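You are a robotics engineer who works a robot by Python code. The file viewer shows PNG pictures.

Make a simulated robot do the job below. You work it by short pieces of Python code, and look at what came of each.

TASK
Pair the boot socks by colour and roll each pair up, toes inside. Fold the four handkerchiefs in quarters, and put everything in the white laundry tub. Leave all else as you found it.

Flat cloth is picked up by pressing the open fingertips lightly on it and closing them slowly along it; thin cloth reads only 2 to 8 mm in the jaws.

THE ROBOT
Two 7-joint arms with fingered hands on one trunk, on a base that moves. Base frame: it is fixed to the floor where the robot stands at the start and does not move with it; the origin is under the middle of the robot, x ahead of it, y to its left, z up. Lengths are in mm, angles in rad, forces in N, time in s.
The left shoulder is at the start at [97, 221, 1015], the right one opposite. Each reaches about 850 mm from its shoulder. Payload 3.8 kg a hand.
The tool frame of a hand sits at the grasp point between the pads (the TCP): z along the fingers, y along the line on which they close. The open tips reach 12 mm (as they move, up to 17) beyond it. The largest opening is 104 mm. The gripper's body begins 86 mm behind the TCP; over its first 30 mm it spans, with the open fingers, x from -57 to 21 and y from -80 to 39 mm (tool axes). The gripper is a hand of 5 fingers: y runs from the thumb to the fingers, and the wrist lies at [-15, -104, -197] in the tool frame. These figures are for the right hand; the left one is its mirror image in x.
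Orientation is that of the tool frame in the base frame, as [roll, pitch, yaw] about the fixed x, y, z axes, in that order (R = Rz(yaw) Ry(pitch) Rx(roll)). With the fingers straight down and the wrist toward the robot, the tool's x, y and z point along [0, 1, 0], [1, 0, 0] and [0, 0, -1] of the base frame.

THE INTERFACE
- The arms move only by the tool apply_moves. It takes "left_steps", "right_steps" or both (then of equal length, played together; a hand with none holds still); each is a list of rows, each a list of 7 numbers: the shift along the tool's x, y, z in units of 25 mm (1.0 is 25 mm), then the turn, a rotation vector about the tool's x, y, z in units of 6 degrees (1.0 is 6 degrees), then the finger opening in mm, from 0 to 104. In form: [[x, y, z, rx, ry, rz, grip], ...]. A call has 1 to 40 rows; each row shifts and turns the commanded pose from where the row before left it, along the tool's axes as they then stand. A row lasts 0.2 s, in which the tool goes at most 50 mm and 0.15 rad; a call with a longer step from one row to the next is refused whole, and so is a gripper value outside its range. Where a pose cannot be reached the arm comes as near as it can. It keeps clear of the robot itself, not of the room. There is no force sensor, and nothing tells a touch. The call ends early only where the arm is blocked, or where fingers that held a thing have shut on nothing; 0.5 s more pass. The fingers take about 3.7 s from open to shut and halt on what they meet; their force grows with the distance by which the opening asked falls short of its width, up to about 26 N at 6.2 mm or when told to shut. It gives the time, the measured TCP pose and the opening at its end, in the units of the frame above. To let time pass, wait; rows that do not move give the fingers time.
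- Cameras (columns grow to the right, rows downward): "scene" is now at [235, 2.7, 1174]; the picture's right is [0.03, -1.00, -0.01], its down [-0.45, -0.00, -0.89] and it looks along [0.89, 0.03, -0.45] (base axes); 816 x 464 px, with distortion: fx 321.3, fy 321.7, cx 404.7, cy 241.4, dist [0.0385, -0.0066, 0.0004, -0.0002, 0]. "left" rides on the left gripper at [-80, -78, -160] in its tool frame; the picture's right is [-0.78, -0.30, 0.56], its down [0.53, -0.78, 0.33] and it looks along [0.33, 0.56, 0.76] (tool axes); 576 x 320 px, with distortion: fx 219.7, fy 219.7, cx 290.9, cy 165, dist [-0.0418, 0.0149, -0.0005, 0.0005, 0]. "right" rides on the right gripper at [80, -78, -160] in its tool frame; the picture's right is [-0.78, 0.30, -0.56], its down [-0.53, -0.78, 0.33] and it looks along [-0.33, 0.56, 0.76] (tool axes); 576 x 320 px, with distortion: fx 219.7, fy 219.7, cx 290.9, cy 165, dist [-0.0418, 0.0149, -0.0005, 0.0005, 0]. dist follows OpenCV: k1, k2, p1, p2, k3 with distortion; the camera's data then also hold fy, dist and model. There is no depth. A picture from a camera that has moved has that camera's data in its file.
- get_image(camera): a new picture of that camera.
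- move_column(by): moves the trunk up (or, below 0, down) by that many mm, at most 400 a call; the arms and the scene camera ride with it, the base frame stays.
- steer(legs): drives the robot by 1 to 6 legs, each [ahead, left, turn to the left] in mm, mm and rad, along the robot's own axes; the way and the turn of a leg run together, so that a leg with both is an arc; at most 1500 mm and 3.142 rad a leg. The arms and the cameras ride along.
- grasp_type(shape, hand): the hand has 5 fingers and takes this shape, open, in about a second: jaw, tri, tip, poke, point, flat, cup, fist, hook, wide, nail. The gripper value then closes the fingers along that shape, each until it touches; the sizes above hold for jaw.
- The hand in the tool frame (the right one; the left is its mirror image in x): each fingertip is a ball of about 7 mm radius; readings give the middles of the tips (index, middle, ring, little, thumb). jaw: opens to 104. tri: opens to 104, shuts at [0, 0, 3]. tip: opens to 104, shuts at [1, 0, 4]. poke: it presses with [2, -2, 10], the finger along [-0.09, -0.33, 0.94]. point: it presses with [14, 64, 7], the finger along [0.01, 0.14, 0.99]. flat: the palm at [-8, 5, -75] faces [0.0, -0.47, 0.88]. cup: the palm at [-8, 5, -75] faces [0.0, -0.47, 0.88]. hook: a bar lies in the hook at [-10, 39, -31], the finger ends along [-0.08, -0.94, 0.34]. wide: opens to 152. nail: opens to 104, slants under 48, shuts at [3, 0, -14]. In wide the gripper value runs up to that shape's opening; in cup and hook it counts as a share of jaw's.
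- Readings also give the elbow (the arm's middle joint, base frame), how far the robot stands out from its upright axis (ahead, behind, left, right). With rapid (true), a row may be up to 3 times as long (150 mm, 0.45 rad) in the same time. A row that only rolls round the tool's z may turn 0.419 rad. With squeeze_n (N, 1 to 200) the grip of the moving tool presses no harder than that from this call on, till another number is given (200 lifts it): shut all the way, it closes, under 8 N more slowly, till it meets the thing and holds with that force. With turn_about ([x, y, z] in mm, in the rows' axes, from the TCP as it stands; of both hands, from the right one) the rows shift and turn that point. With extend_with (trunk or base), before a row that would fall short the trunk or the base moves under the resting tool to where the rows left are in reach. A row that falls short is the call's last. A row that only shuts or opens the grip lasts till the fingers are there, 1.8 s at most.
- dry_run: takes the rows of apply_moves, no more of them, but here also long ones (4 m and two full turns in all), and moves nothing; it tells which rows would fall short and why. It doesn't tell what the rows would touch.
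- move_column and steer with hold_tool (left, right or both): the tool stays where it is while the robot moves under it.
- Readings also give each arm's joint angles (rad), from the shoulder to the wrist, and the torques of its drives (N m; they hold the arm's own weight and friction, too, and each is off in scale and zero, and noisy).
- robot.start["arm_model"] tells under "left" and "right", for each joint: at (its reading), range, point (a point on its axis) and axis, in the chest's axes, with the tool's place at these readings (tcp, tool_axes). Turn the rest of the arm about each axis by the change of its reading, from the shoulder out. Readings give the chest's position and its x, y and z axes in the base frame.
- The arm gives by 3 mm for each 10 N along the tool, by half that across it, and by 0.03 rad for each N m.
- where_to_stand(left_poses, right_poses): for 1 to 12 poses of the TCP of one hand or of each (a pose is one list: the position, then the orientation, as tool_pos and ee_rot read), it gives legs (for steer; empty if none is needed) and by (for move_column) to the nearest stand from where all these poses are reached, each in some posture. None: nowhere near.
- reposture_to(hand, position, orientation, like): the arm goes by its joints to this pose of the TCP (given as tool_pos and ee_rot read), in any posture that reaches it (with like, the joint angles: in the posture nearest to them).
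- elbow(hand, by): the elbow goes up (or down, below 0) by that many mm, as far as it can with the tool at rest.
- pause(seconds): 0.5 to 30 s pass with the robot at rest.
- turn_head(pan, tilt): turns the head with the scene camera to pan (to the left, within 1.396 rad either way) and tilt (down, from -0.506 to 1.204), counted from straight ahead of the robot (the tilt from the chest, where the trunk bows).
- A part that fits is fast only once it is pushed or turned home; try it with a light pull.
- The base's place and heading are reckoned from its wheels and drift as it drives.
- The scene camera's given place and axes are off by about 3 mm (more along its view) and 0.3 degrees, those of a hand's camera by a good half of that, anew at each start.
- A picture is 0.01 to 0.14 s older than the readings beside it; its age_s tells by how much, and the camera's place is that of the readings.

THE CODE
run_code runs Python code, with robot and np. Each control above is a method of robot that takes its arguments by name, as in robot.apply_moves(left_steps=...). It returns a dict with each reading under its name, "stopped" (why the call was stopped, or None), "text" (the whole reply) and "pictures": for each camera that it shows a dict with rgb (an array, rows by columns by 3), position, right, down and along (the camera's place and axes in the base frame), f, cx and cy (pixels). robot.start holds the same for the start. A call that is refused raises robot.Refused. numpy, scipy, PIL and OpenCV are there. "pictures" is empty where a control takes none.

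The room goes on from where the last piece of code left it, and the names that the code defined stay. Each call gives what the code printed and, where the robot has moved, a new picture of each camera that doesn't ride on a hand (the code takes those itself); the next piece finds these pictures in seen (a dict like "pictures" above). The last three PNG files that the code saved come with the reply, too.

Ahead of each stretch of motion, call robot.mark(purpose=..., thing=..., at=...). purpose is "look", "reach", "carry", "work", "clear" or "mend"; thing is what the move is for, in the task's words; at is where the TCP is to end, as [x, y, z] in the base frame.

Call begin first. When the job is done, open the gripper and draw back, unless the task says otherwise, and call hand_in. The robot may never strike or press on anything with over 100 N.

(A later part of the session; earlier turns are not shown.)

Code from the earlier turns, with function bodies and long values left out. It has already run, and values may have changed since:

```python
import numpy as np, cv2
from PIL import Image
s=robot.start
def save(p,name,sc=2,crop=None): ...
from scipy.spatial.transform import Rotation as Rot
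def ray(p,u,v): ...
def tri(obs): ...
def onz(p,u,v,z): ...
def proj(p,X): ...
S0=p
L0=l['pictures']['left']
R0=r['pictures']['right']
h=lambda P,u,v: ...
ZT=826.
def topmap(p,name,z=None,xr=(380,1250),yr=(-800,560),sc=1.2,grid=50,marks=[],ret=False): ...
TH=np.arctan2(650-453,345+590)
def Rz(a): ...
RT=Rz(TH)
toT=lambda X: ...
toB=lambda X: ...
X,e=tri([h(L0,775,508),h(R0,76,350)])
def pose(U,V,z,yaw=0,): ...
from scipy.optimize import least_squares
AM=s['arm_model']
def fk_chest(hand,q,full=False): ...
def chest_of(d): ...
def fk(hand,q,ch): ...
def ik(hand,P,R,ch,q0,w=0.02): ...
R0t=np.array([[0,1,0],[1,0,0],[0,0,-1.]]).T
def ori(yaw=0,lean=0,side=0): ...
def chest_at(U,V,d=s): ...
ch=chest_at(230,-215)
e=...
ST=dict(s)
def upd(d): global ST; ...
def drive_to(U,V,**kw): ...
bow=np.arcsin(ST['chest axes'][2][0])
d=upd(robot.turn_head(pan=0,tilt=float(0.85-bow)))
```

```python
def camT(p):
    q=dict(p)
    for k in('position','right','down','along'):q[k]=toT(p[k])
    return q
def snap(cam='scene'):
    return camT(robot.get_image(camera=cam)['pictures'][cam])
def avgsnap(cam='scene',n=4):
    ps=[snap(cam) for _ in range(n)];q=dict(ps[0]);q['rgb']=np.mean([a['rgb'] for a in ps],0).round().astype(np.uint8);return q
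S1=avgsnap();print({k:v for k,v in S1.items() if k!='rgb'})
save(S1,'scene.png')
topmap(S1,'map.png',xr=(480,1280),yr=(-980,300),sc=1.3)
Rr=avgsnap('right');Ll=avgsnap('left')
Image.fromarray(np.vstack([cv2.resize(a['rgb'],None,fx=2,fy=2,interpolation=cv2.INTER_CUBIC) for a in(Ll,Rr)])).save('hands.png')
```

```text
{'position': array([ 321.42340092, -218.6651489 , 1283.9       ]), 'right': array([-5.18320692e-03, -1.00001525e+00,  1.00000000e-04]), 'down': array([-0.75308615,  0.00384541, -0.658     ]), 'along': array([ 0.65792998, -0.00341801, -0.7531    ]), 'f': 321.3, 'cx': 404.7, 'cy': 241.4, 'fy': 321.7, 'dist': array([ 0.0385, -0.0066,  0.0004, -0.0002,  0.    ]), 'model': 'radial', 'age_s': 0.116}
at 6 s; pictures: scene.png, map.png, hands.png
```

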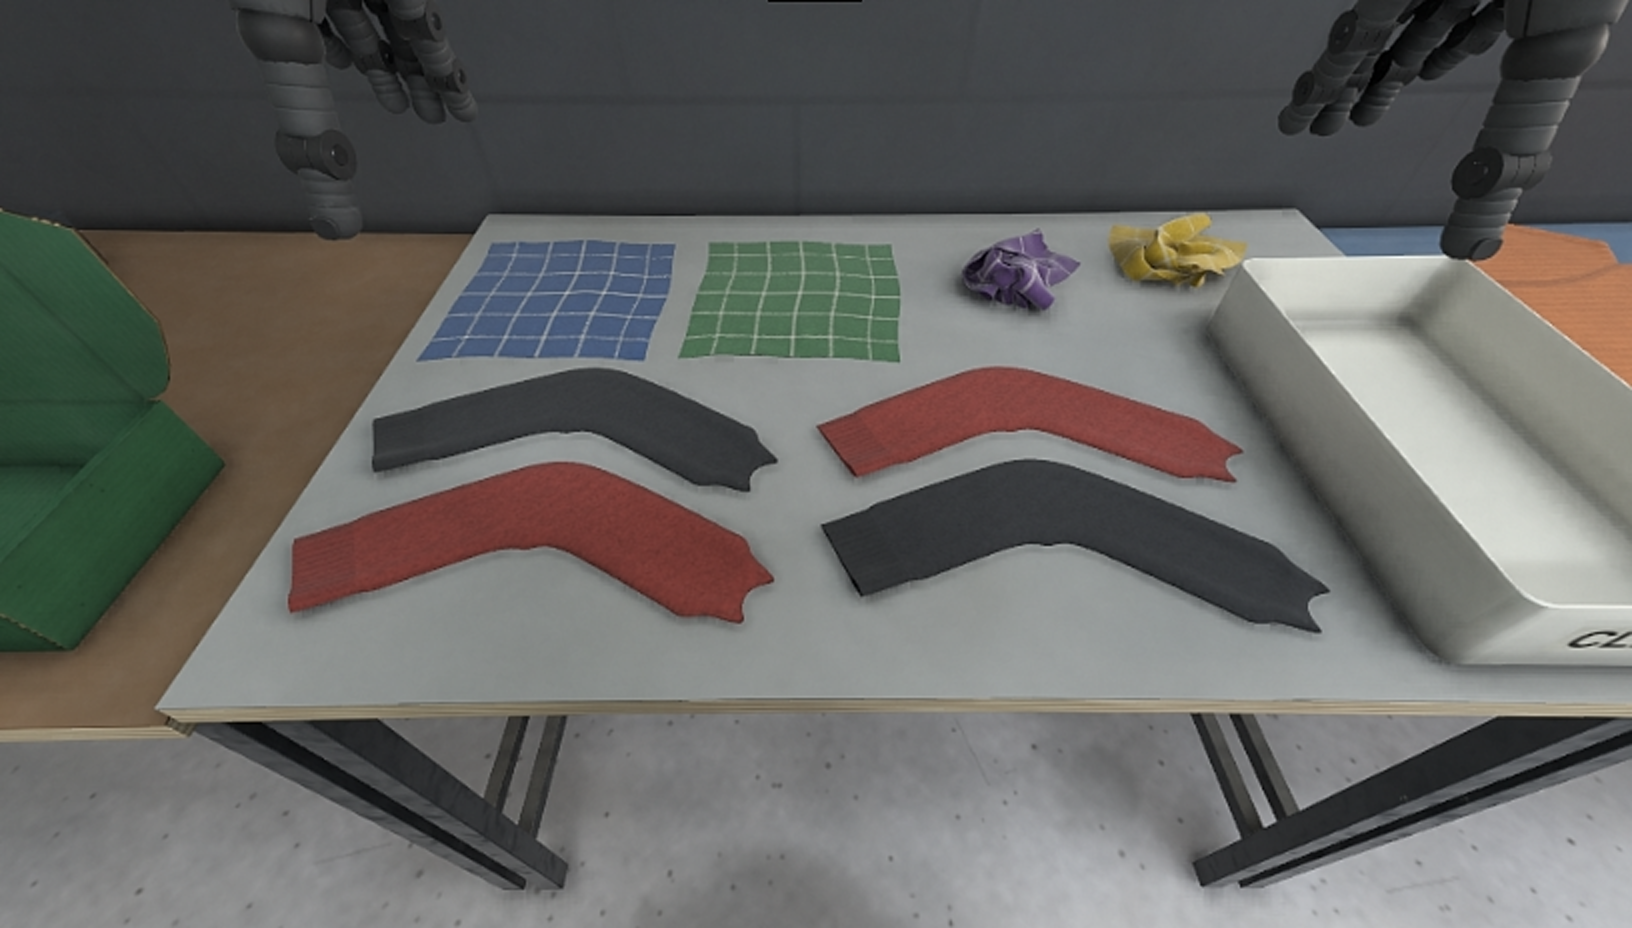

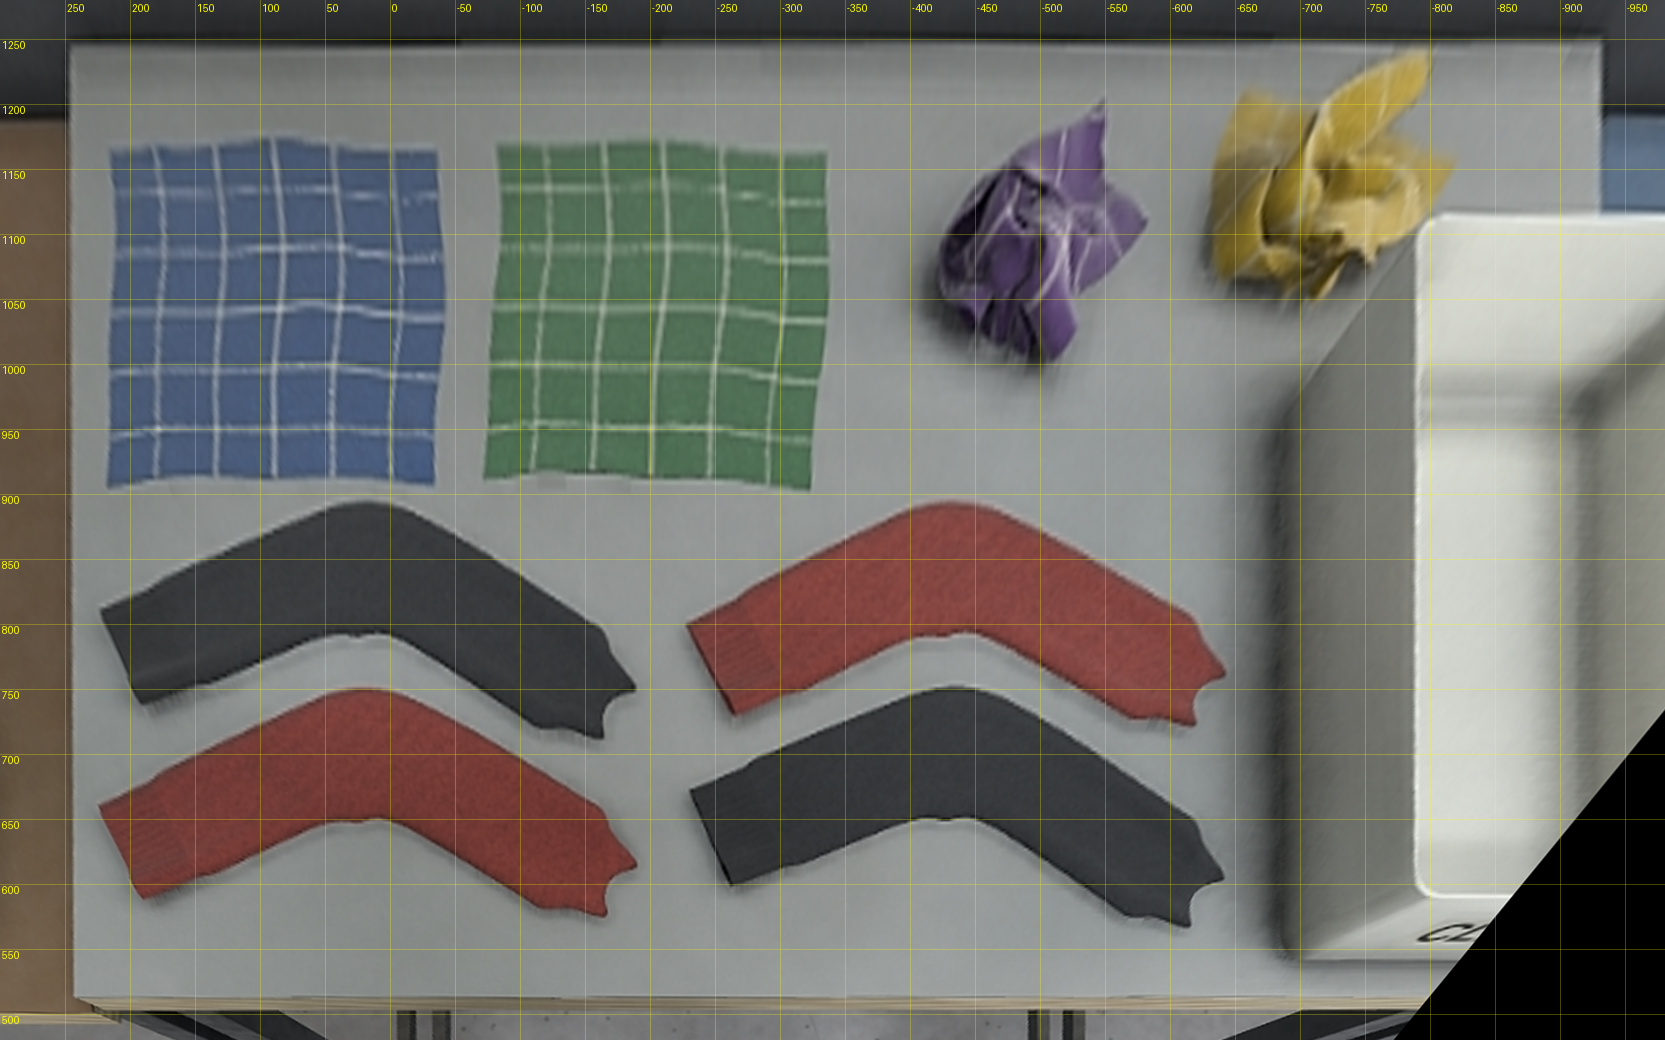

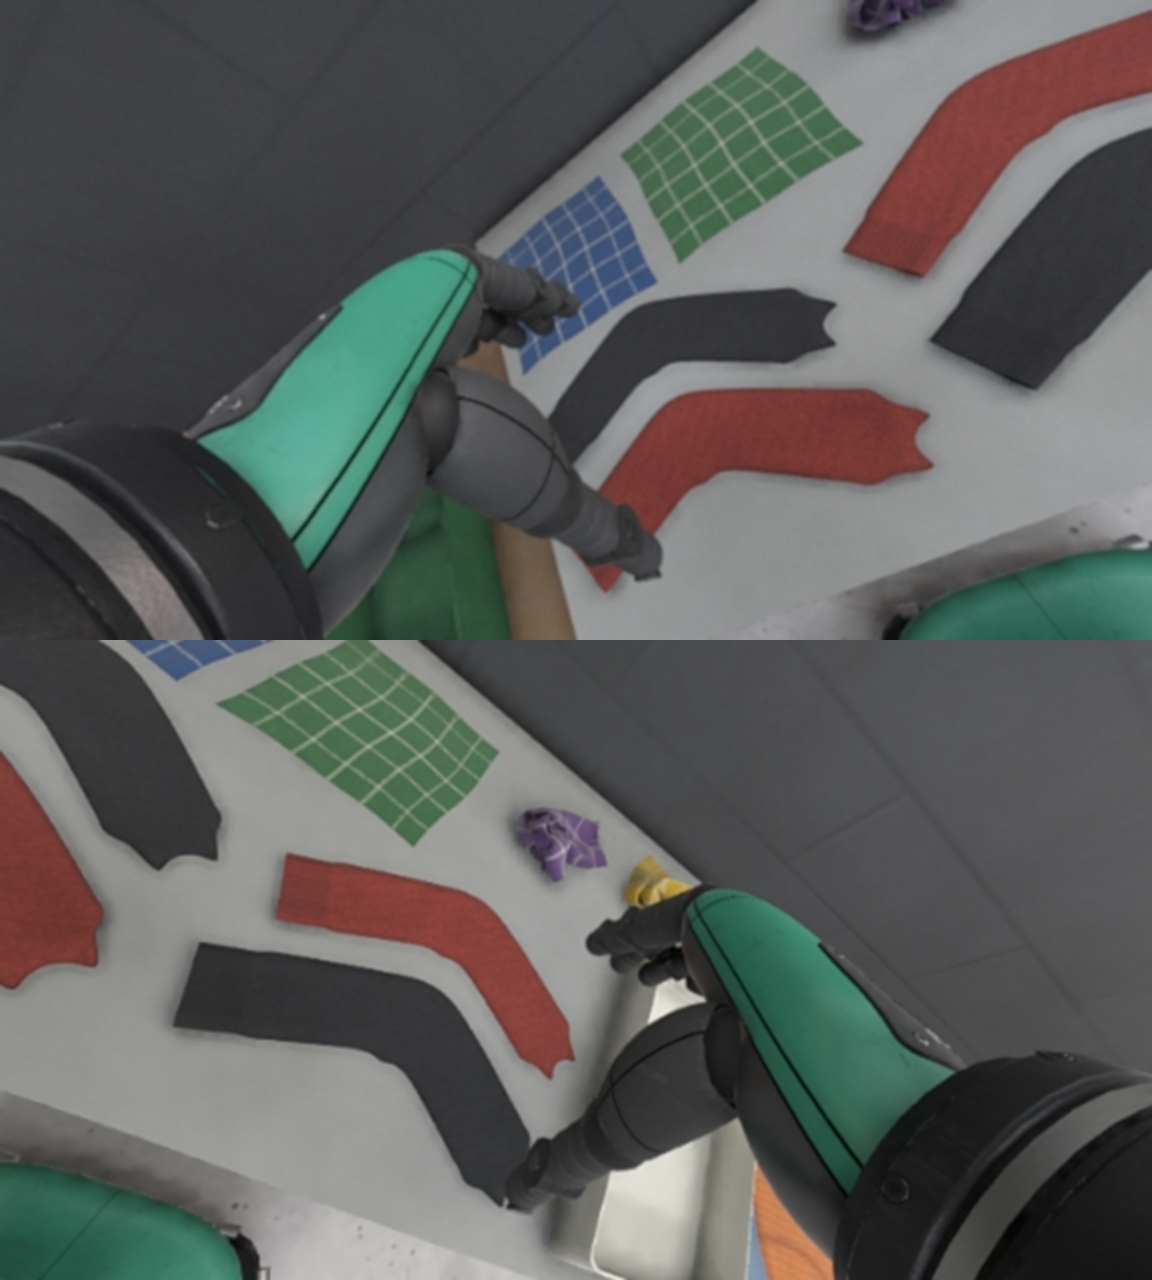

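```python
S0T,L0T,R0T=camT(S0),camT(L0),camT(R0)
for n,o in dict(
 tubFL=[h(S0T,1590,540),h(S1,1540,603),h(Rr,596,1265-640)],
 tubBL=[h(S0T,1196,373),h(S1,1245,260),h(R0T,758,148)],
 tubBR=[h(S0T,1340,363),h(S1,1460,257),h(R0T,832,204)],
 greenNR=[h(S0T,940,475),h(S1,900,361),h(Ll,862,143),h(Rr,414,846-640)],
 greenNL=[h(S0T,734,490),h(S1,678,357),h(Ll,680,263),h(Rr,217,703-640)],
 blueNR=[h(S0T,703,494),h(S1,645,360),h(Ll,657,281),h(Rr,177,680-640)],
 r2cuffA=[h(S1,817,426),h(Ll,844,250),h(Rr,287,853-640)],
 r2cuffB=[h(S1,857,476),h(Ll,924,276),h(Rr,277,917-640)],
 g2cuffA=[h(S1,821,525),h(Ll,931,341),h(Rr,200,942-640)],
 g2cuffB=[h(S1,861,596),h(Ll,1034,388),h(Rr,174,1025-640)],
 r2toeA=[h(S1,1243,451),h(Rr,575,1059-640),h(S0T,1276,524)],
 ).items():
    X,e=tri(o);print(n,X.round(1),e)
save(S0,'a.png',5,(430,220,730,340))
save(S1,'b.png',5,(390,170,690,330))
save(S1,'c.png',8,(460,90,640,170))
```

```text
tubFL [ 546.1 -693.4  907.9] [1.4, 1.1, 0.6]
tubBL [ 945.  -679.6  918.3] [2.2, 3.5, 5.0]
tubBR [ 944.6 -887.   921.3] [2.1, 4.5, 5.8]
greenNR [ 903.1 -325.6  827.3] [1.6, 2.1, 1.4, 1.7]
greenNL [911.3 -74.7 826.9] [1.2, 2.7, 1.0, 2.5]
blueNR [906.7 -37.6 827.1] [2.0, 2.1, 1.4, 2.6]
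r2cuffA [ 797.4 -231.2  828.2] [2.8, 1.9, 1.0]
r2cuffB [ 726.8 -267.6  831.3] [2.4, 1.9, 1.1]
g2cuffA [ 669.9 -233.4  829.2] [3.1, 2.2, 1.5]
g2cuffB [ 597.7 -264.9  830.2] [3.5, 2.9, 1.1]
r2toeA [ 765.8 -655.4  809.7] [8.3, 5.7, 12.5]
at 6 s; pictures: a.png, b.png, c.png
```

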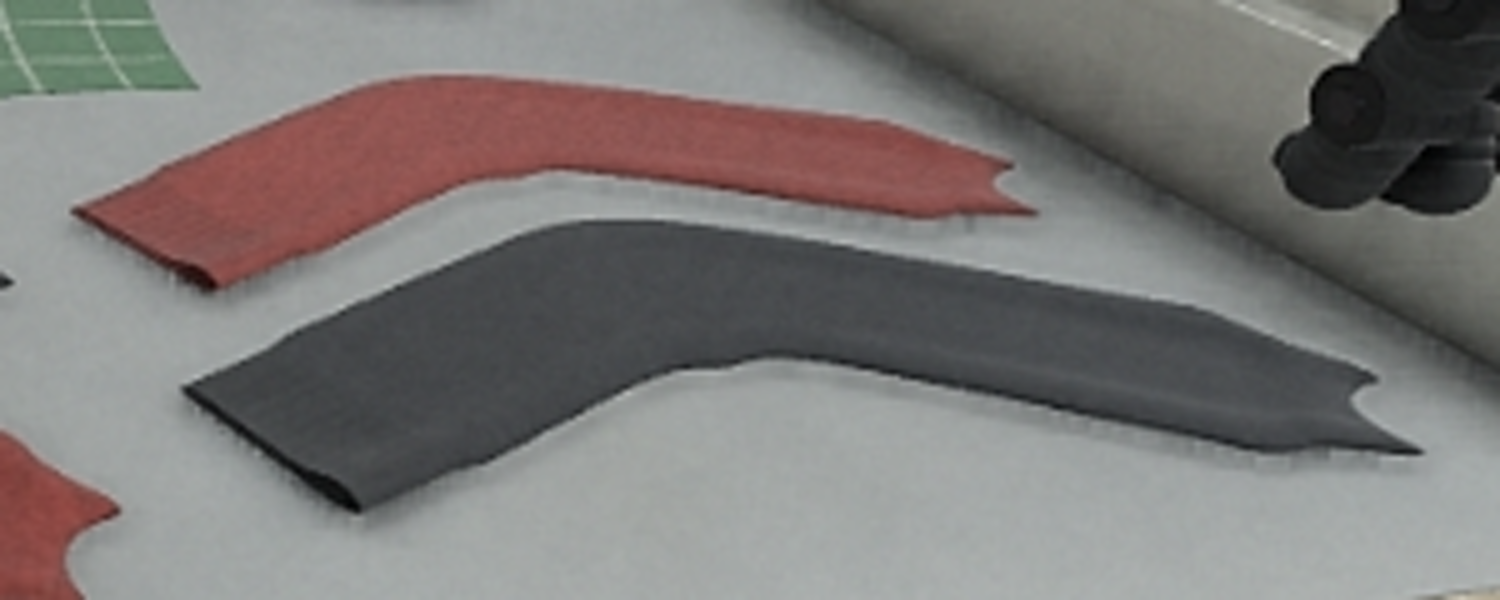

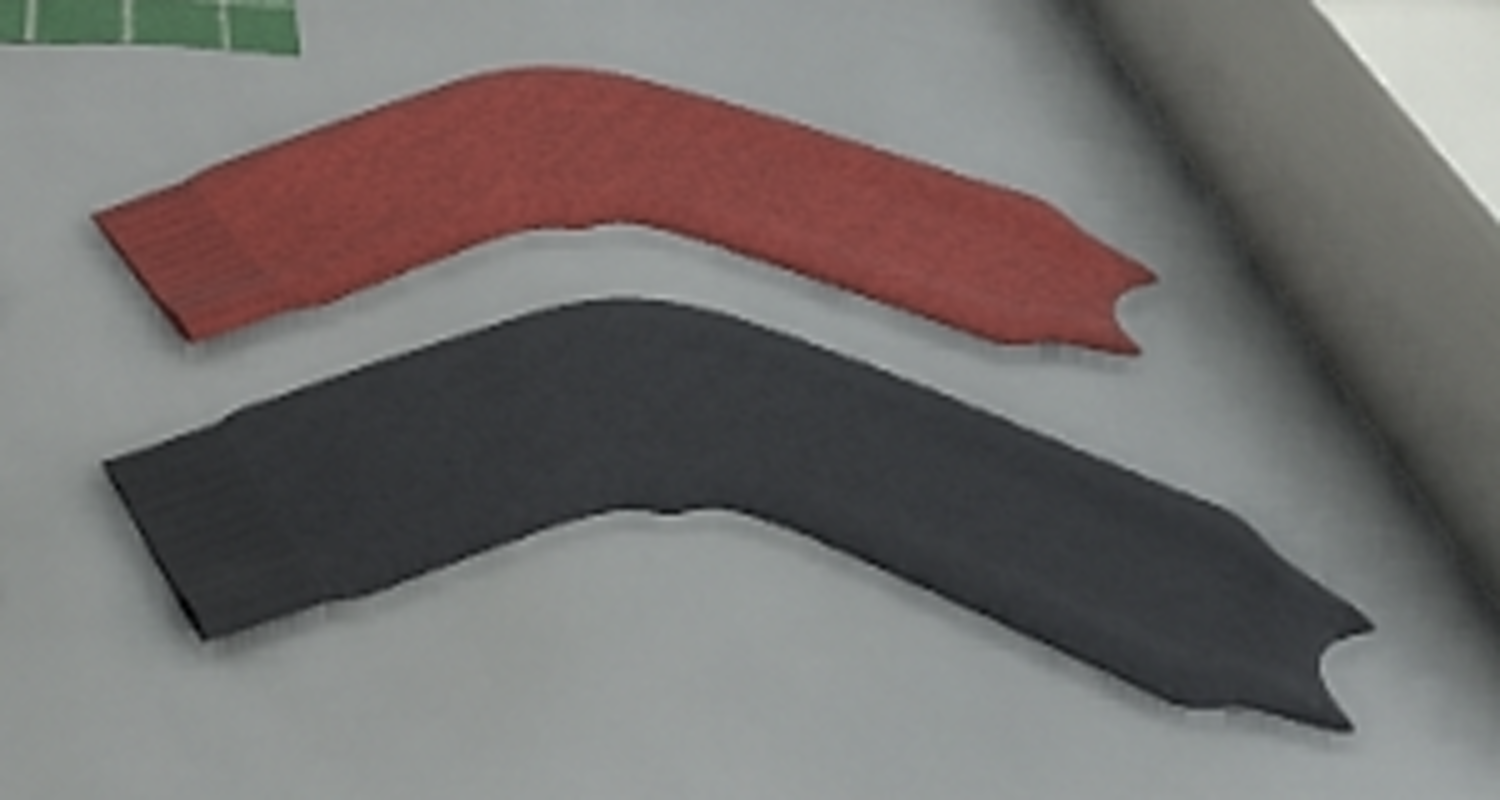

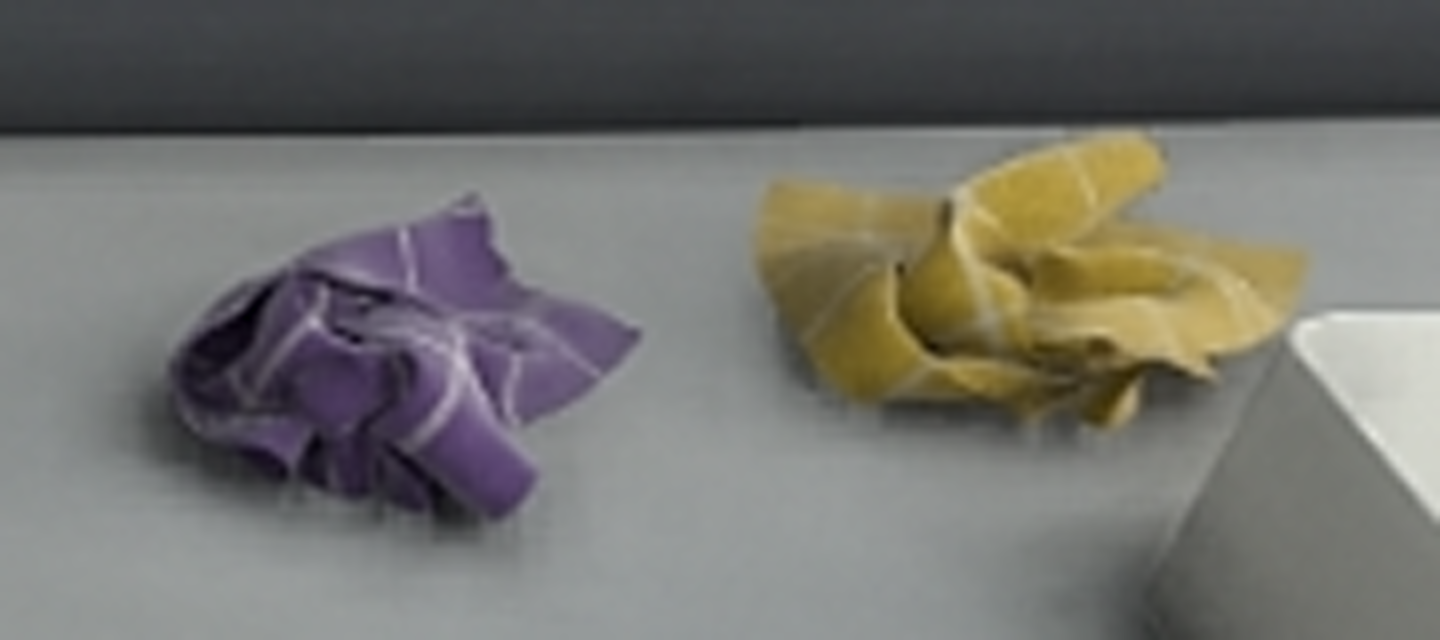

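```python
from scipy.spatial.transform import Slerp
HANDS=('left','right')
def meas(hd):
    return toT(ST[hd+'_tool_pos']),RT.T@Rot.from_euler('xyz',ST[hd+'_ee_rot']).as_matrix()
def chestT():
    c,A=chest_of(ST);return toT(c),RT.T@A
CMD={}
def sync(hands=HANDS,grip=True):
    for hd in hands:
        p,R=meas(hd);g=CMD[hd][2] if hd in CMD else 104.
        CMD[hd]=(p,R,g)
sync()
def K(p,R,g):return (np.array(p,float),np.array(R),float(g))
def seg(a,b,n=None,v=40.,w=0.13,ease=False):
    ang=Rot.from_matrix(a[1].T@b[1]).magnitude()
    if n is None:n=max(1,int(np.ceil(np.linalg.norm(b[0]-a[0])/v)),int(np.ceil(ang/w)))
    rv=Rot.from_matrix(a[1].T@b[1]).as_rotvec();out=[]
    for i in range(1,n+1):
        t=i/n
        if ease:t=t*t*(3-2*t)
        out.append((a[0]+(b[0]-a[0])*t,a[1]@Rot.from_rotvec(rv*t).as_matrix(),a[2]+(b[2]-a[2])*t))
    return out
def chain(a,*keys):
    out=[]
    for k,n in keys:
        out+=seg(a,k,n);a=k
    return out
def bez(a,ctrl,b,n,rfrac=1.0,gfrac=1.0):
    P=[a[0]]+[np.array(c,float) for c in ctrl]+[b[0]];ts=np.linspace(0,1,400)
    from math import comb
    m=len(P)-1;C=sum(comb(m,i)*np.outer((1-ts)**(m-i)*ts**i,P[i]) for i in range(m+1))
    L=np.r_[0,np.cumsum(np.linalg.norm(np.diff(C,axis=0),axis=1))]
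    rv=Rot.from_matrix(a[1].T@b[1]).as_rotvec();out=[]
    for i in range(1,n+1):
        t=i/n;p=np.array([np.interp(t*L[-1],L,C[:,j]) for j in range(3)])
        out.append((p,a[1]@Rot.from_rotvec(rv*min(1,t/rfrac)).as_matrix(),a[2]+(b[2]-a[2])*min(1,t/gfrac)))
    return out
def torows(a,poses):
    rows=[]
    for b in poses:
        d=a[1].T@(b[0]-a[0])/25;w=Rot.from_matrix(a[1].T@b[1]).as_rotvec()/np.radians(6)
        rows.append([float(x) for x in np.r_[d,w,np.clip(b[2],0,104)]]);a=b
    return rows
def pad(left,right):
    if left and right:
        n=max(len(left),len(right));left=left+[left[-1]]*(n-len(left));right=right+[right[-1]]*(n-len(right))
    return left,right
def report():
    for hd in HANDS:
        p,R=meas(hd);c=CMD[hd]
        print(hd,'p',p.round(1),'err',(p-c[0]).round(1),'rot',np.degrees(Rot.from_matrix(R@c[1].T).as_rotvec()).round(1),'open',ST[hd+'_opening'],'q',np.round(ST[hd+'_joint angles'],2),'elb',toT(ST[hd+'_elbow']).round())
def tips(hd):
    p,R=meas(hd);return np.array(ST[hd+'_fingertips'])@R.T+p
def run(left=None,right=None,quiet=False,**kw):
    left,right=pad(left,right);n=len(left or right)
    for i in range(0,n,40):
        a={}
        for hd,P in(('left',left),('right',right)):
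            if P:a[hd+'_steps']=torows(CMD[hd],P[i:i+40])
        d=upd(robot.apply_moves(**a,**kw))
        for hd,P in(('left',left),('right',right)):
            if P:CMD[hd]=P[i:i+40][-1]
        if d.get('stopped'):print(d['text']);break
    if not quiet:report()
    return d
def dry(left=None,right=None):
    left,right=pad(left,right);a={}
    for hd,P in(('left',left),('right',right)):
        if P:a[hd+'_steps']=torows(CMD[hd],P[:40])
    d=robot.dry_run(**a);print(d['text']);return d
def mark(purpose,thing,p):robot.mark(purpose=purpose,thing=thing,at=[round(float(v),1) for v in toB(p)])
def trace(hd,poses,q0=None,ch=None,show=True):
    q=np.array(ST[hd+'_joint angles'] if q0 is None else q0,float);ch=ch or chestT();rg=np.array(AM[hd]['range']);out=[]
    for P in poses:
        q,e,a=ik(hd,P[0],P[1],ch,q);pts=fk(hd,q,ch)[2];out.append((q,e,a))
        if show:print(P[0].round(),'e',round(e),round(a),'q',q.round(2),'margin',np.min(np.minimum(q-rg[:,0],rg[:,1]-q)).round(2),'elbow',pts[3].round())
    return out
qL=np.array(ST['left_joint angles'])
print(fk('right',qL,chestT())[0],fk('left',qL,chestT())[0])
trace('left',[K([778,-282,930],ori(-66),45),K([778,-282,842],ori(-66),45),K([635,168,842],ori(-66),45)])
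trace('right',[K([770,-585,930],ori(60),45),K([770,-585,842],ori(60),45),K([627,-135,842],ori(60),45)])
trace('right',[K([770,-585,930],ori(60),45),K([770,-585,842],ori(60),45),K([627,-135,842],ori(60),45)],q0=qL)
d=dry(left=chain(CMD['left'],(K([778,-282,930],ori(-66),45),1),(K([778,-282,842],ori(-66),45),1),(K([635,168,842],ori(-66),45),1)),right=chain(CMD['right'],(K([770,-585,930],ori(60),45),1),(K([770,-585,842],ori(60),45),1),(K([627,-135,842],ori(60),45),1)))
print(d.keys())
```

```text
[ 624.75582137 -401.13361708 1163.25659221] [ 626.48261527  -38.81400821 1163.3632602 ]
[ 778. -282.  930.] e 0 0 q [ 1.36  0.2  -1.06  1.16  1.29 -1.19 -0.36] margin 0.61 elbow [ 508.   36. 1067.]
[ 778. -282.  842.] e 0 0 q [ 1.23  0.18 -1.11  1.08  1.26 -1.05 -0.45] margin 0.59 elbow [ 496.   29. 1032.]
[635. 168. 842.] e 0 0 q [ 0.96  1.44 -1.07  1.6   2.1  -1.04 -1.24] margin 0.76 elbow [ 288.  289. 1120.]
[ 770. -585.  930.] e 0 0 q [-1.12  2.18  0.95  1.1   2.53 -1.05 -1.25] margin 0.03 elbow [ 408. -666. 1194.]
[ 770. -585.  842.] e 7 2 q [-1.13  2.28  0.63  1.11  2.84 -0.83 -1.47] margin 0.02 elbow [ 427. -651. 1191.]
[ 627. -135.  842.] e 62 8 q [-1.13  2.55  0.94  2.05  1.01 -0.34  0.8 ] margin 0.02 elbow [ 475. -584. 1213.]
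[ 770. -585.  930.] e 0 0 q [ 1.15  0.88 -0.65  1.1   1.6  -1.46 -1.02] margin 0.54 elbow [ 408. -654. 1067.]
[ 770. -585.  842.] e 0 0 q [ 1.02  0.83 -0.67  1.02  1.59 -1.33 -1.15] margin 0.68 elbow [ 404. -644. 1039.]
[ 627. -135.  842.] e 0 0 q [ 0.8   0.28 -0.93  1.81  0.73 -1.31  0.02] margin 0.68 elbow [ 418. -497.  938.]
right hand would fall short: row 2, 3 (row 2: joint 1, 5 at its end (1 is at the shoulder); short by 12.0 mm and 0.0 rad; another posture of the arm reaches the last pose; with extend_with the robot looks for a place from which the rows are in reach)
left fingertips at the last pose, as now bent (base frame): [[616.0, 245.0, 839.0], [630.0, 254.0, 838.0], [645.0, 263.0, 842.0], [655.0, 274.0, 861.0], [552.0, 343.0, 840.0]]
right fingertips at the last pose, as now bent (base frame): [[654.0, 54.0, 839.0], [670.0, 49.0, 838.0], [687.0, 44.0, 842.0], [700.0, 37.0, 861.0], [623.0, -59.0, 840.0]]
dict_keys(['stopped', 'text', 'right hand would fall short', 'left fingertips at the last pose, as now bent (base frame)', 'right fingertips at the last pose, as now bent (base frame)', 'pictures'])
at 6 s; pictures: scene
```

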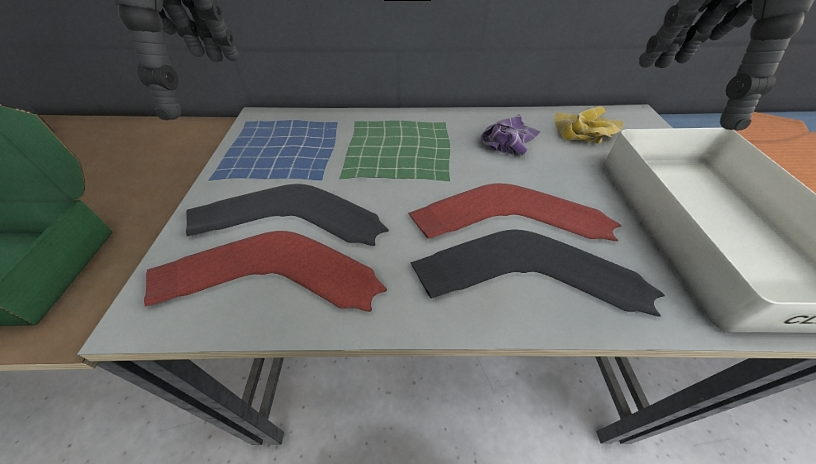

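```python
def repost(hd,p,R,like):
    d=upd(robot.reposture_to(hand=hd,position=[float(v) for v in toB(p)],orientation=[float(v) for v in Rot.from_matrix(RT@R).as_euler('xyz')],like=[float(v) for v in like]))
    CMD[hd]=(np.array(p,float),R,CMD[hd][2]);return d
q=ik('right',np.array([760,-575,1010.]),ori(60),chestT(),np.array([1.3,1.0,-0.7,1.2,1.6,-1.5,-0.9]))[0];print(q.round(2))
mark('reach','red boot sock',[760,-575,1010])
repost('right',[760,-575,1010],ori(60),q);report()
mark('reach','red boot sock',[772,-583,885])
L=bez(CMD['left'],[[770,-270,1050]],K([780,-284,885],ori(-64),50),13)
Rr_=seg(CMD['right'],K([772,-583,885],ori(60),50),13)
run(L,Rr_)
print(ST['left_fingertips'],ST['right_fingertips'],ST['left_joint torques'],ST['right_joint torques'])
def hands(name='hands.png',which=HANDS,sc=2):
    P={a:avgsnap(a,3) for a in which}
    Image.fromarray(np.vstack([cv2.resize(P[a]['rgb'],None,fx=sc,fy=sc,interpolation=cv2.INTER_CUBIC) for a in which])).save(name);return P
HP=hands()
```

```text
[ 1.3   0.93 -0.71  1.18  1.65 -1.56 -0.9 ]
left p [ 626.7  -39.1 1162.4] err [ 0.1 -0.1  0. ] rot [0. 0. 0.] open 103.7 q [ 1.66  0.93 -0.82  2.11  1.3  -1.9   0.99] elb [ 424.  222. 1163.]
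right p [ 760.4 -574.5 1009.3] err [ 0.4  0.5 -0.7] rot [-0.1  0.   0.1] open 103.7 q [ 1.29  0.92 -0.68  1.18  1.63 -1.57 -0.89] elb [ 412. -661. 1096.]
left p [ 780.1 -284.3  885.5] err [ 0.1 -0.3  0.5] rot [0.1 0.  0.3] open 47.5 q [ 1.34  0.22 -1.18  1.13  1.31 -1.07 -0.33] elb [ 506.   38. 1059.]
right p [ 771.6 -582.4  885. ] err [-0.4  0.6  0. ] rot [-0.  0.  0.] open 46.1 q [ 1.09  0.87 -0.69  1.07  1.61 -1.38 -1.08] elb [ 406. -650. 1055.]
[[-6.0, 31.9, 3.8], [10.9, 30.3, 3.3], [26.8, 32.9, 0.0], [43.3, 35.0, -12.4], [0.5, -31.0, 3.1]] [[5.7, 29.9, 4.2], [-10.9, 31.6, 3.2], [-27.2, 33.5, -0.5], [-42.3, 34.9, -12.4], [0.6, -29.6, 2.5]] [18.07, -0.29, 6.74, 3.43, 0.18, 0.75, -0.01] [14.74, 5.73, 6.96, 3.71, 0.71, 0.42, 0.04]
at 12 s; pictures: scene, hands.png
```

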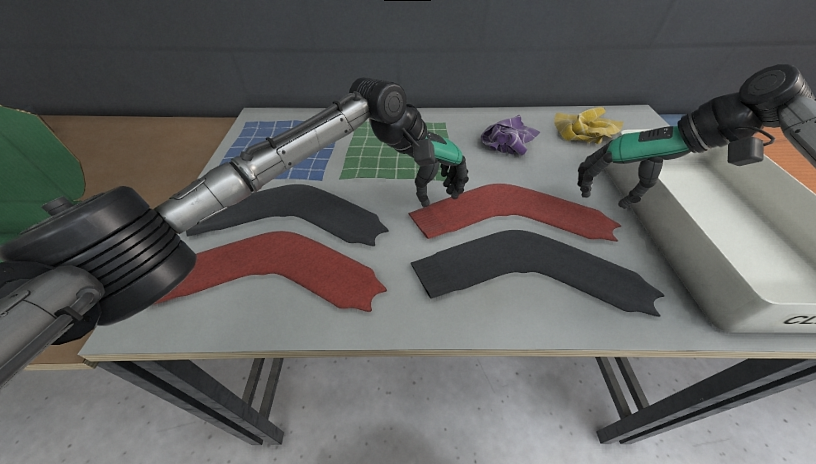

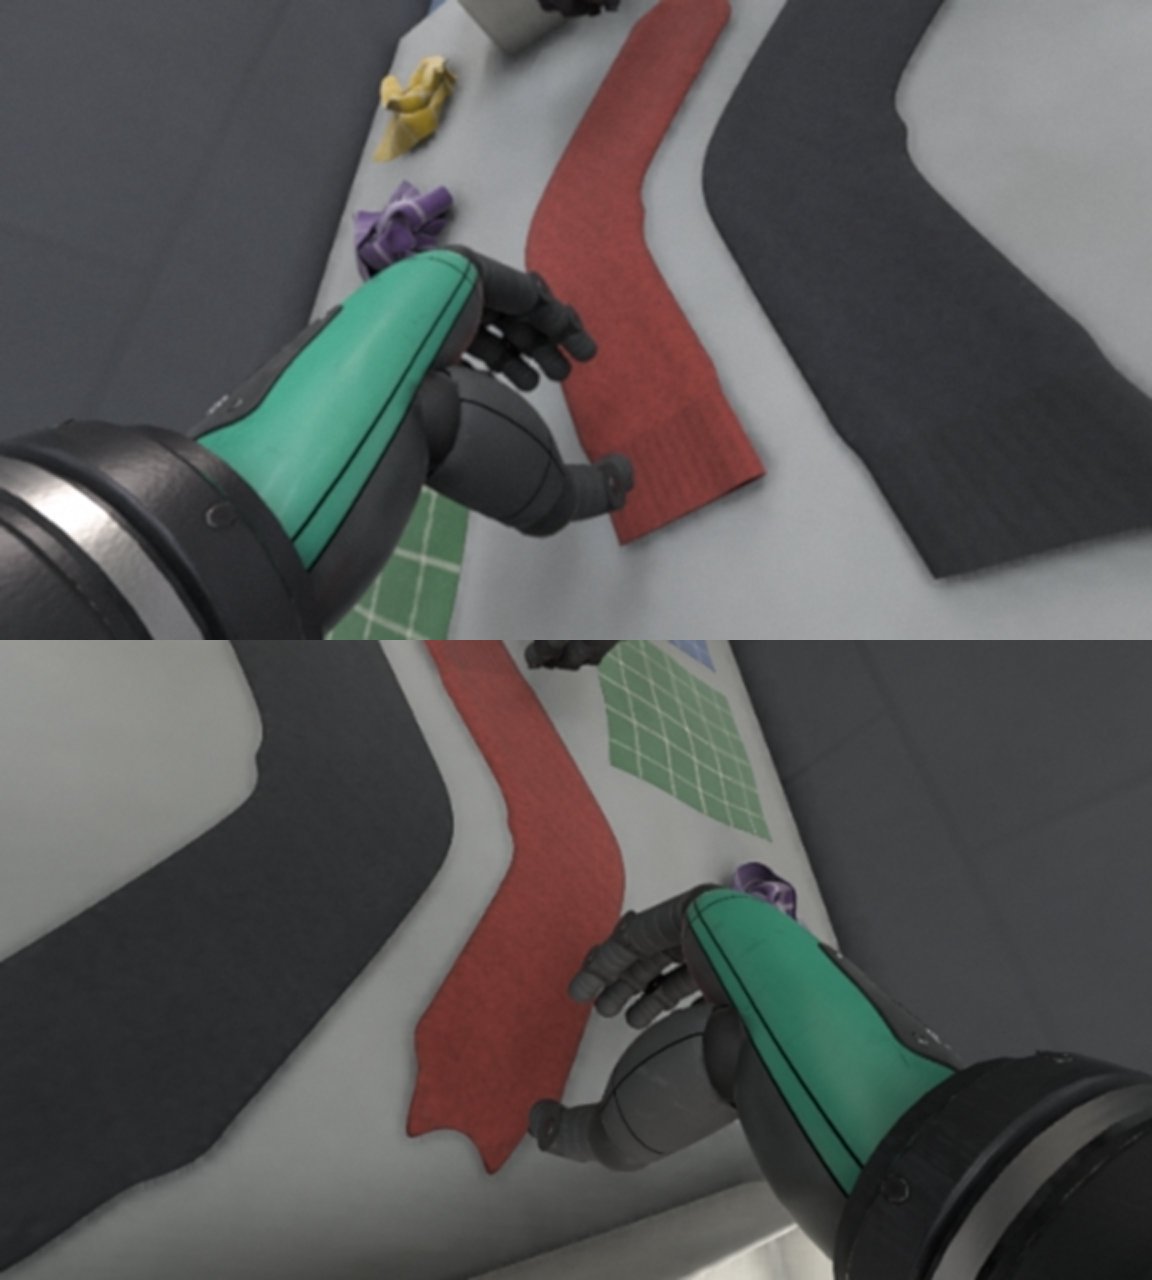

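```python
def multi(name,items):
    ims=[]
    for i,(p,kw) in enumerate(items):
        topmap(p,f'/tmp/m{i}.jpg',**kw);ims.append(Image.open(f'/tmp/m{i}.jpg').copy())
    W=sum(a.width for a in ims);H=max(a.height for a in ims);I=Image.new('RGB',(W,H));x=0
    for a in ims:I.paste(a,(x,0));x+=a.width
    I.save(name)
multi('m.png',[(HP['left'],dict(z=829,xr=(640,900),yr=(-420,-180),sc=3,marks=tips('left'))),(HP['right'],dict(z=829,xr=(640,900),yr=(-700,-460),sc=3,marks=tips('right')))])
for n,o in dict(r2cuffA=[h(HP['left'],621,545),h(S1,817,426),h(Ll,844,250)],r2cuffB=[h(HP['left'],766,474),h(S1,857,476),h(Ll,924,276)],
   toeA=[h(HP['right'],491,1173-640),h(S1,1243,451)],toeB=[h(HP['right'],408,1135-640),h(S1,1236,482)],
   green=[h(HP['right'],610,765-640),h(S1,900,361)]).items():
    X,e=tri(o);print(n,X.round(1),e)
```

```text
r2cuffA [ 791.2 -229.1  835.7] [1.7, 1.6, 3.2]
r2cuffB [ 720.5 -265.1  839.3] [1.8, 1.6, 3.3]
toeA [ 749.4 -631.   838.7] [0.4, 0.4]
toeB [ 713.3 -609.9  835.8] [0.7, 0.7]
green [ 891.4 -322.4  830.2] [4.8, 4.8]
at 12 s; pictures: m.png
```

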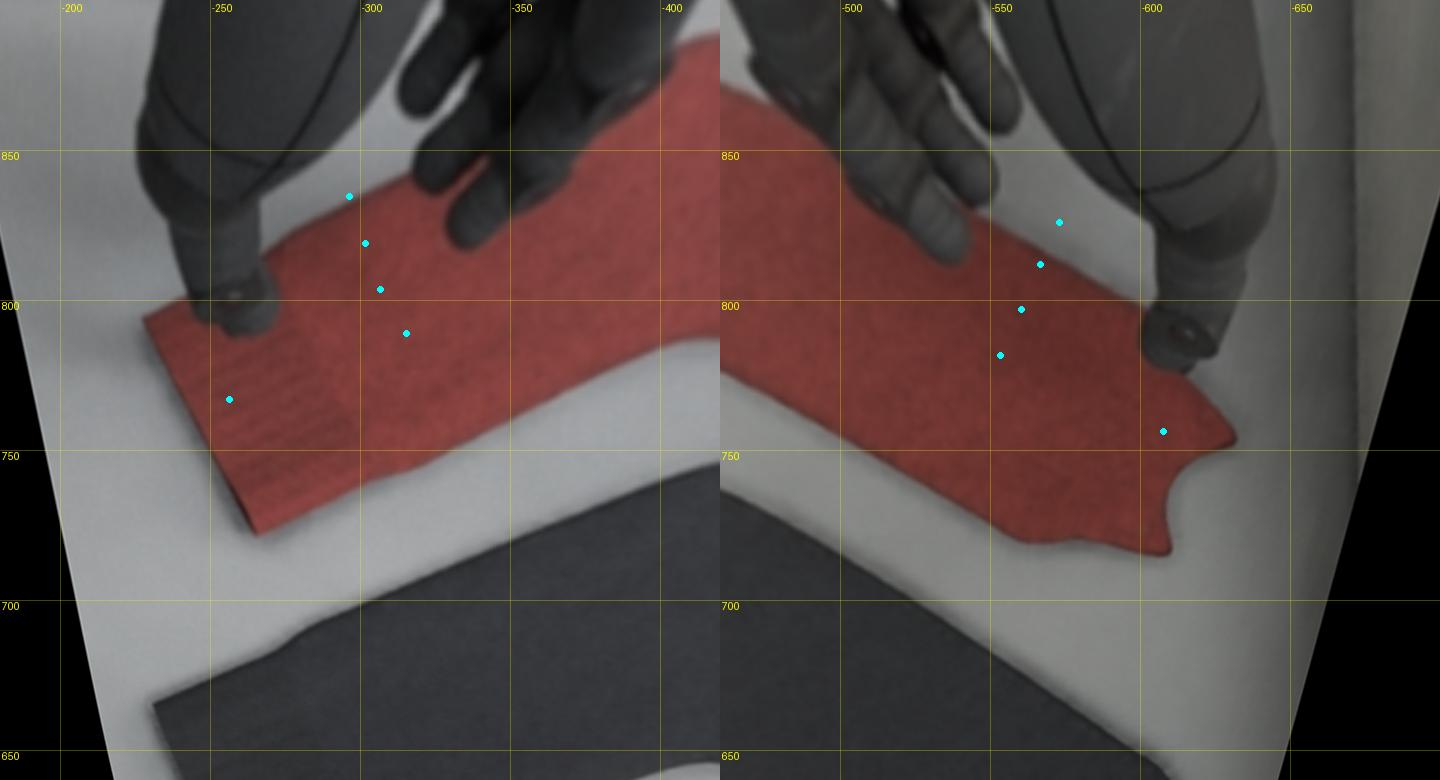

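```python
def jac(hd):
    q=np.array(ST[hd+'_joint angles']);ch=chestT();p0=fk(hd,q,ch)[0]
    return np.array([(fk(hd,q+np.eye(7)[i]*1e-4,ch)[0]-p0)/1e-4/1000 for i in range(7)]).T
def touch_info(hd,t0):
    J=jac(hd);dt=np.array(ST[hd+'_joint torques'])-t0
    F=np.linalg.lstsq(J.T,-dt,rcond=None)[0]
    p,R=meas(hd);print(hd,'cmd z',CMD[hd][0][2].round(1),'err',(p-CMD[hd][0]).round(1),'F',F.round(1),'tipz',np.array(ST[hd+'_fingertips'])[[0,1,4],2],'open',ST[hd+'_opening'])
mark('reach','red boot sock',[761,-580,838])
run(seg(CMD['left'],K([775,-282,852],ori(-64),50),3),seg(CMD['right'],K([761,-580,852],ori(60),50),3))
T0={hd:np.array(ST[hd+'_joint torques']) for hd in HANDS}
for z in (845,841,838):
    run(seg(CMD['left'],K([775,-282,z],ori(-64),50),1),seg(CMD['right'],K([761,-580,z],ori(60),50),1),quiet=True)
    for hd in HANDS:touch_info(hd,T0[hd])
    if min(meas(hd)[0][2]-z for hd in HANDS)>1.5:break
HP=hands()
```

```text
left p [ 775.5 -282.   852. ] err [ 0.5 -0.   0. ] rot [0.1 0.  0.3] open 50.0 q [ 1.3   0.23 -1.22  1.14  1.31 -1.   -0.34] elb [ 501.   42. 1047.]
right p [ 760.7 -580.4  851.8] err [-0.3 -0.4 -0.2] rot [-0.   0.   0.1] open 49.7 q [ 1.02  0.9  -0.72  1.11  1.65 -1.3  -1.1 ] elb [ 393. -657. 1045.]
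left cmd z 845.0 err [ 0.8 -0.3  0.3] F [-0.8  1.4  1.4] tipz [3.8 3.7 2.7] open 50.0
right cmd z 845.0 err [-0.2 -0.4  0.2] F [-0.2 -0.1 -0.3] tipz [4.4 3.9 2.9] open 49.7
left cmd z 841.0 err [ 0.9 -0.5  2.9] F [ 0.8 -0.2  3.4] tipz [3.8 3.7 2.7] open 50.0
right cmd z 841.0 err [-0.5 -0.4  0.1] F [-0.2 -0.3  0.1] tipz [4.4 3.9 2.9] open 49.7
left cmd z 838.0 err [ 1.1 -0.9  5.4] F [-1.5  0.7  8.6] tipz [2.9 3.7 2.7] open 50.8
right cmd z 838.0 err [-1.2 -0.5  0.2] F [-0.1 -0.2 -0.3] tipz [4.4 3.9 2.9] open 49.7
at 15 s; pictures: scene, hands.png
```

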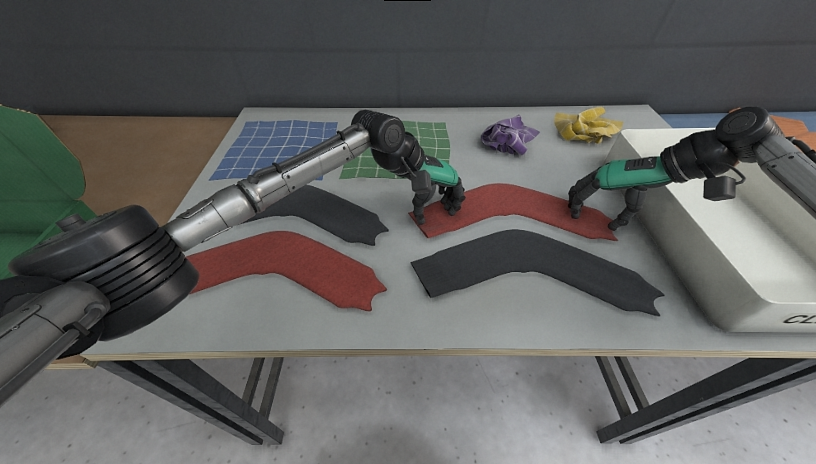

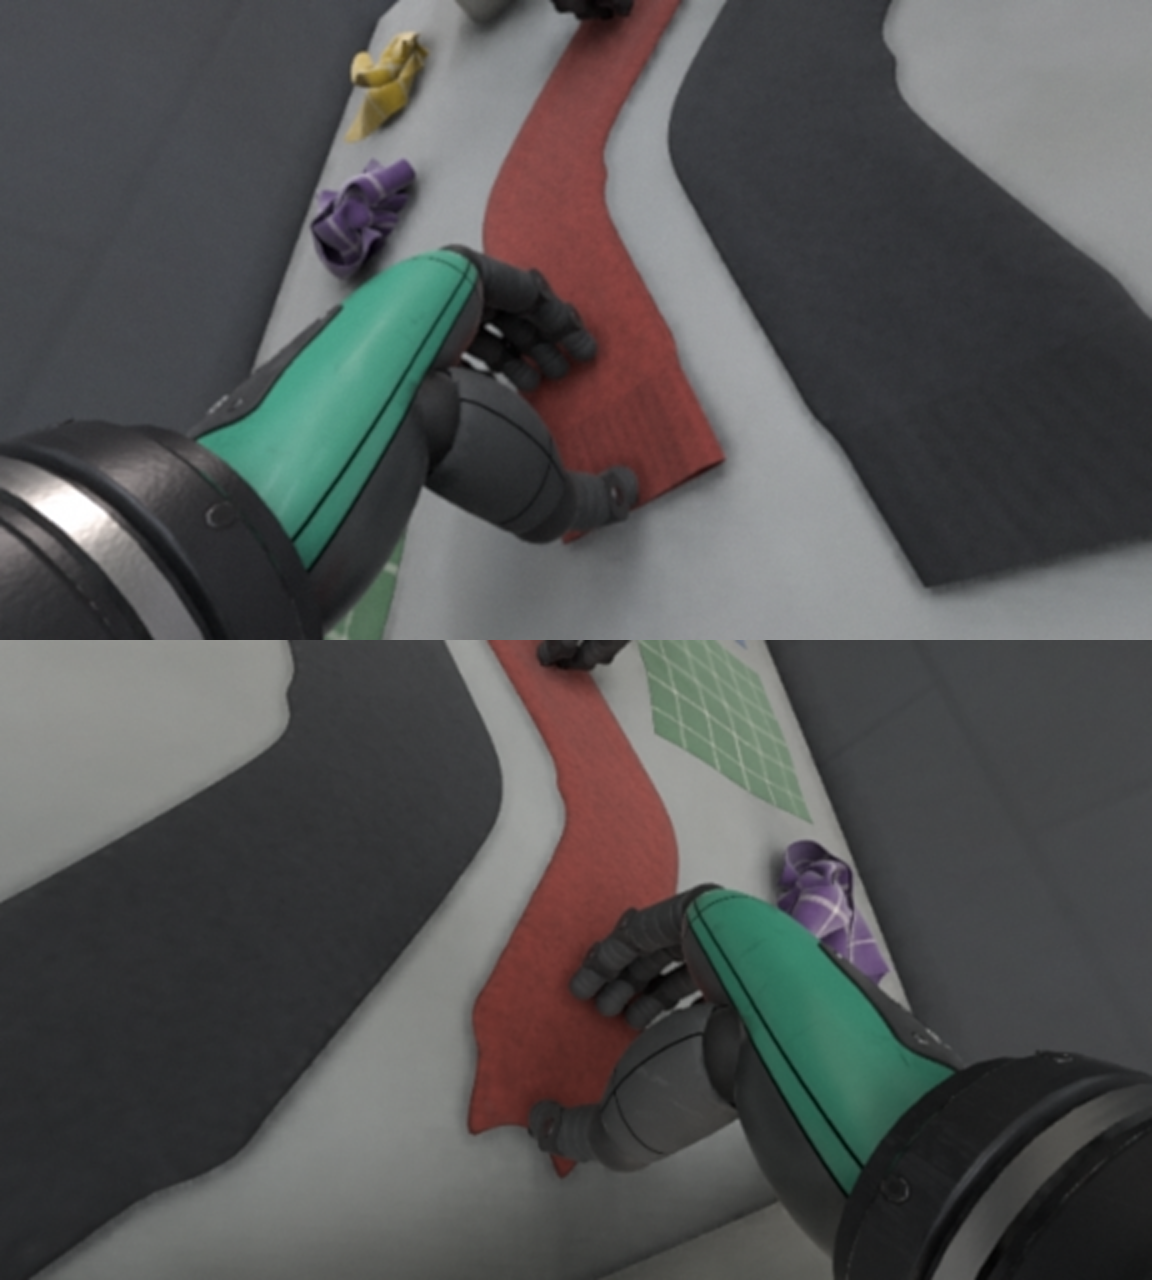

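```python
for z in (834,831,828):
    run(None,seg(CMD['right'],K([761,-580,z],ori(60),50),1),quiet=True)
    touch_info('right',T0['right'])
    if meas('right')[0][2]-z>2.5:break
report()
```

```text
right cmd z 834.0 err [-1.  -0.3  3. ] F [-1.3 -0.9  4.1] tipz [4.4 3.9 2.9] open 50.0
left p [ 775.9 -282.6  843.6] err [ 0.9 -0.6  5.6] rot [-0.1 -0.2  0.3] open 50.0 q [ 1.28  0.22 -1.22  1.12  1.3  -0.99 -0.36] elb [ 500.   39. 1043.]
right p [ 760.  -580.3  837. ] err [-1.  -0.3  3. ] rot [-0.1 -0.1  0. ] open 50.0 q [ 1.    0.88 -0.72  1.08  1.65 -1.28 -1.12] elb [ 394. -653. 1040.]
at 16 s; pictures: scene
```

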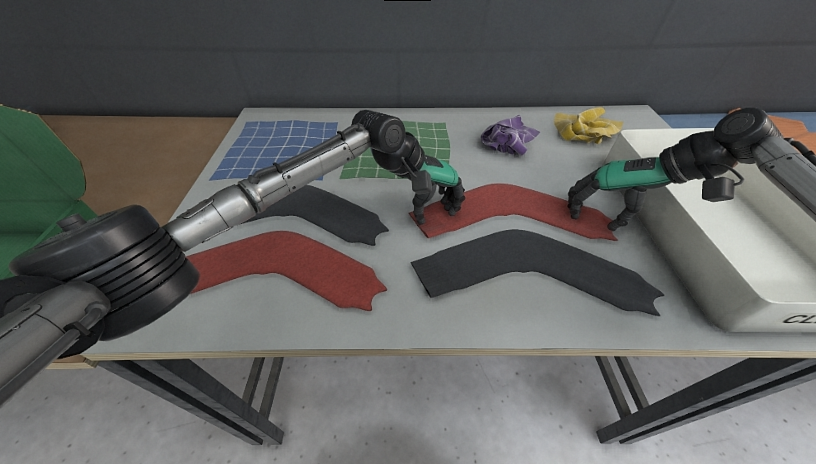

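```python
run(seg(CMD['left'],K([775,-282,840],ori(-64),0),8)+[K([775,-282,840],ori(-64),0)]*2,seg(CMD['right'],K([761,-580,833],ori(60),0),8))
for hd in HANDS:touch_info(hd,T0[hd]);print(ST[hd+'_fingertips'])
HP=hands()
```

```text
left p [ 774.7 -283.7  843.5] err [-0.3 -1.7  3.5] rot [-0.3 -0.   0.3] open 6.1 q [ 1.28  0.22 -1.22  1.12  1.3  -0.99 -0.35] elb [ 499.   39. 1042.]
right p [ 760.5 -579.5  836.7] err [-0.5  0.5  3.7] rot [ 0.2 -0.2  0.1] open 5.8 q [ 1.    0.88 -0.71  1.08  1.65 -1.28 -1.13] elb [ 394. -653. 1040.]
left cmd z 840.0 err [-0.3 -1.7  3.5] F [ 0.2 -3.   4.4] tipz [ 4.   1.5 -0.9] open 6.1
[[-2.8, 11.1, 4.0], [10.9, 8.0, 1.5], [27.1, 4.9, -0.2], [42.3, 6.9, -11.7], [-0.2, -1.8, -0.9]]
right cmd z 833.0 err [-0.5  0.5  3.7] F [-0.5  1.   6.9] tipz [ 3.6  3.  -1.4] open 5.8
[[7.9, 10.6, 3.6], [-11.6, 9.5, 3.0], [-26.9, 4.4, 0.4], [-43.1, 8.5, -11.3], [0.0, 1.1, -1.4]]
at 18 s; pictures: scene, hands.png
```

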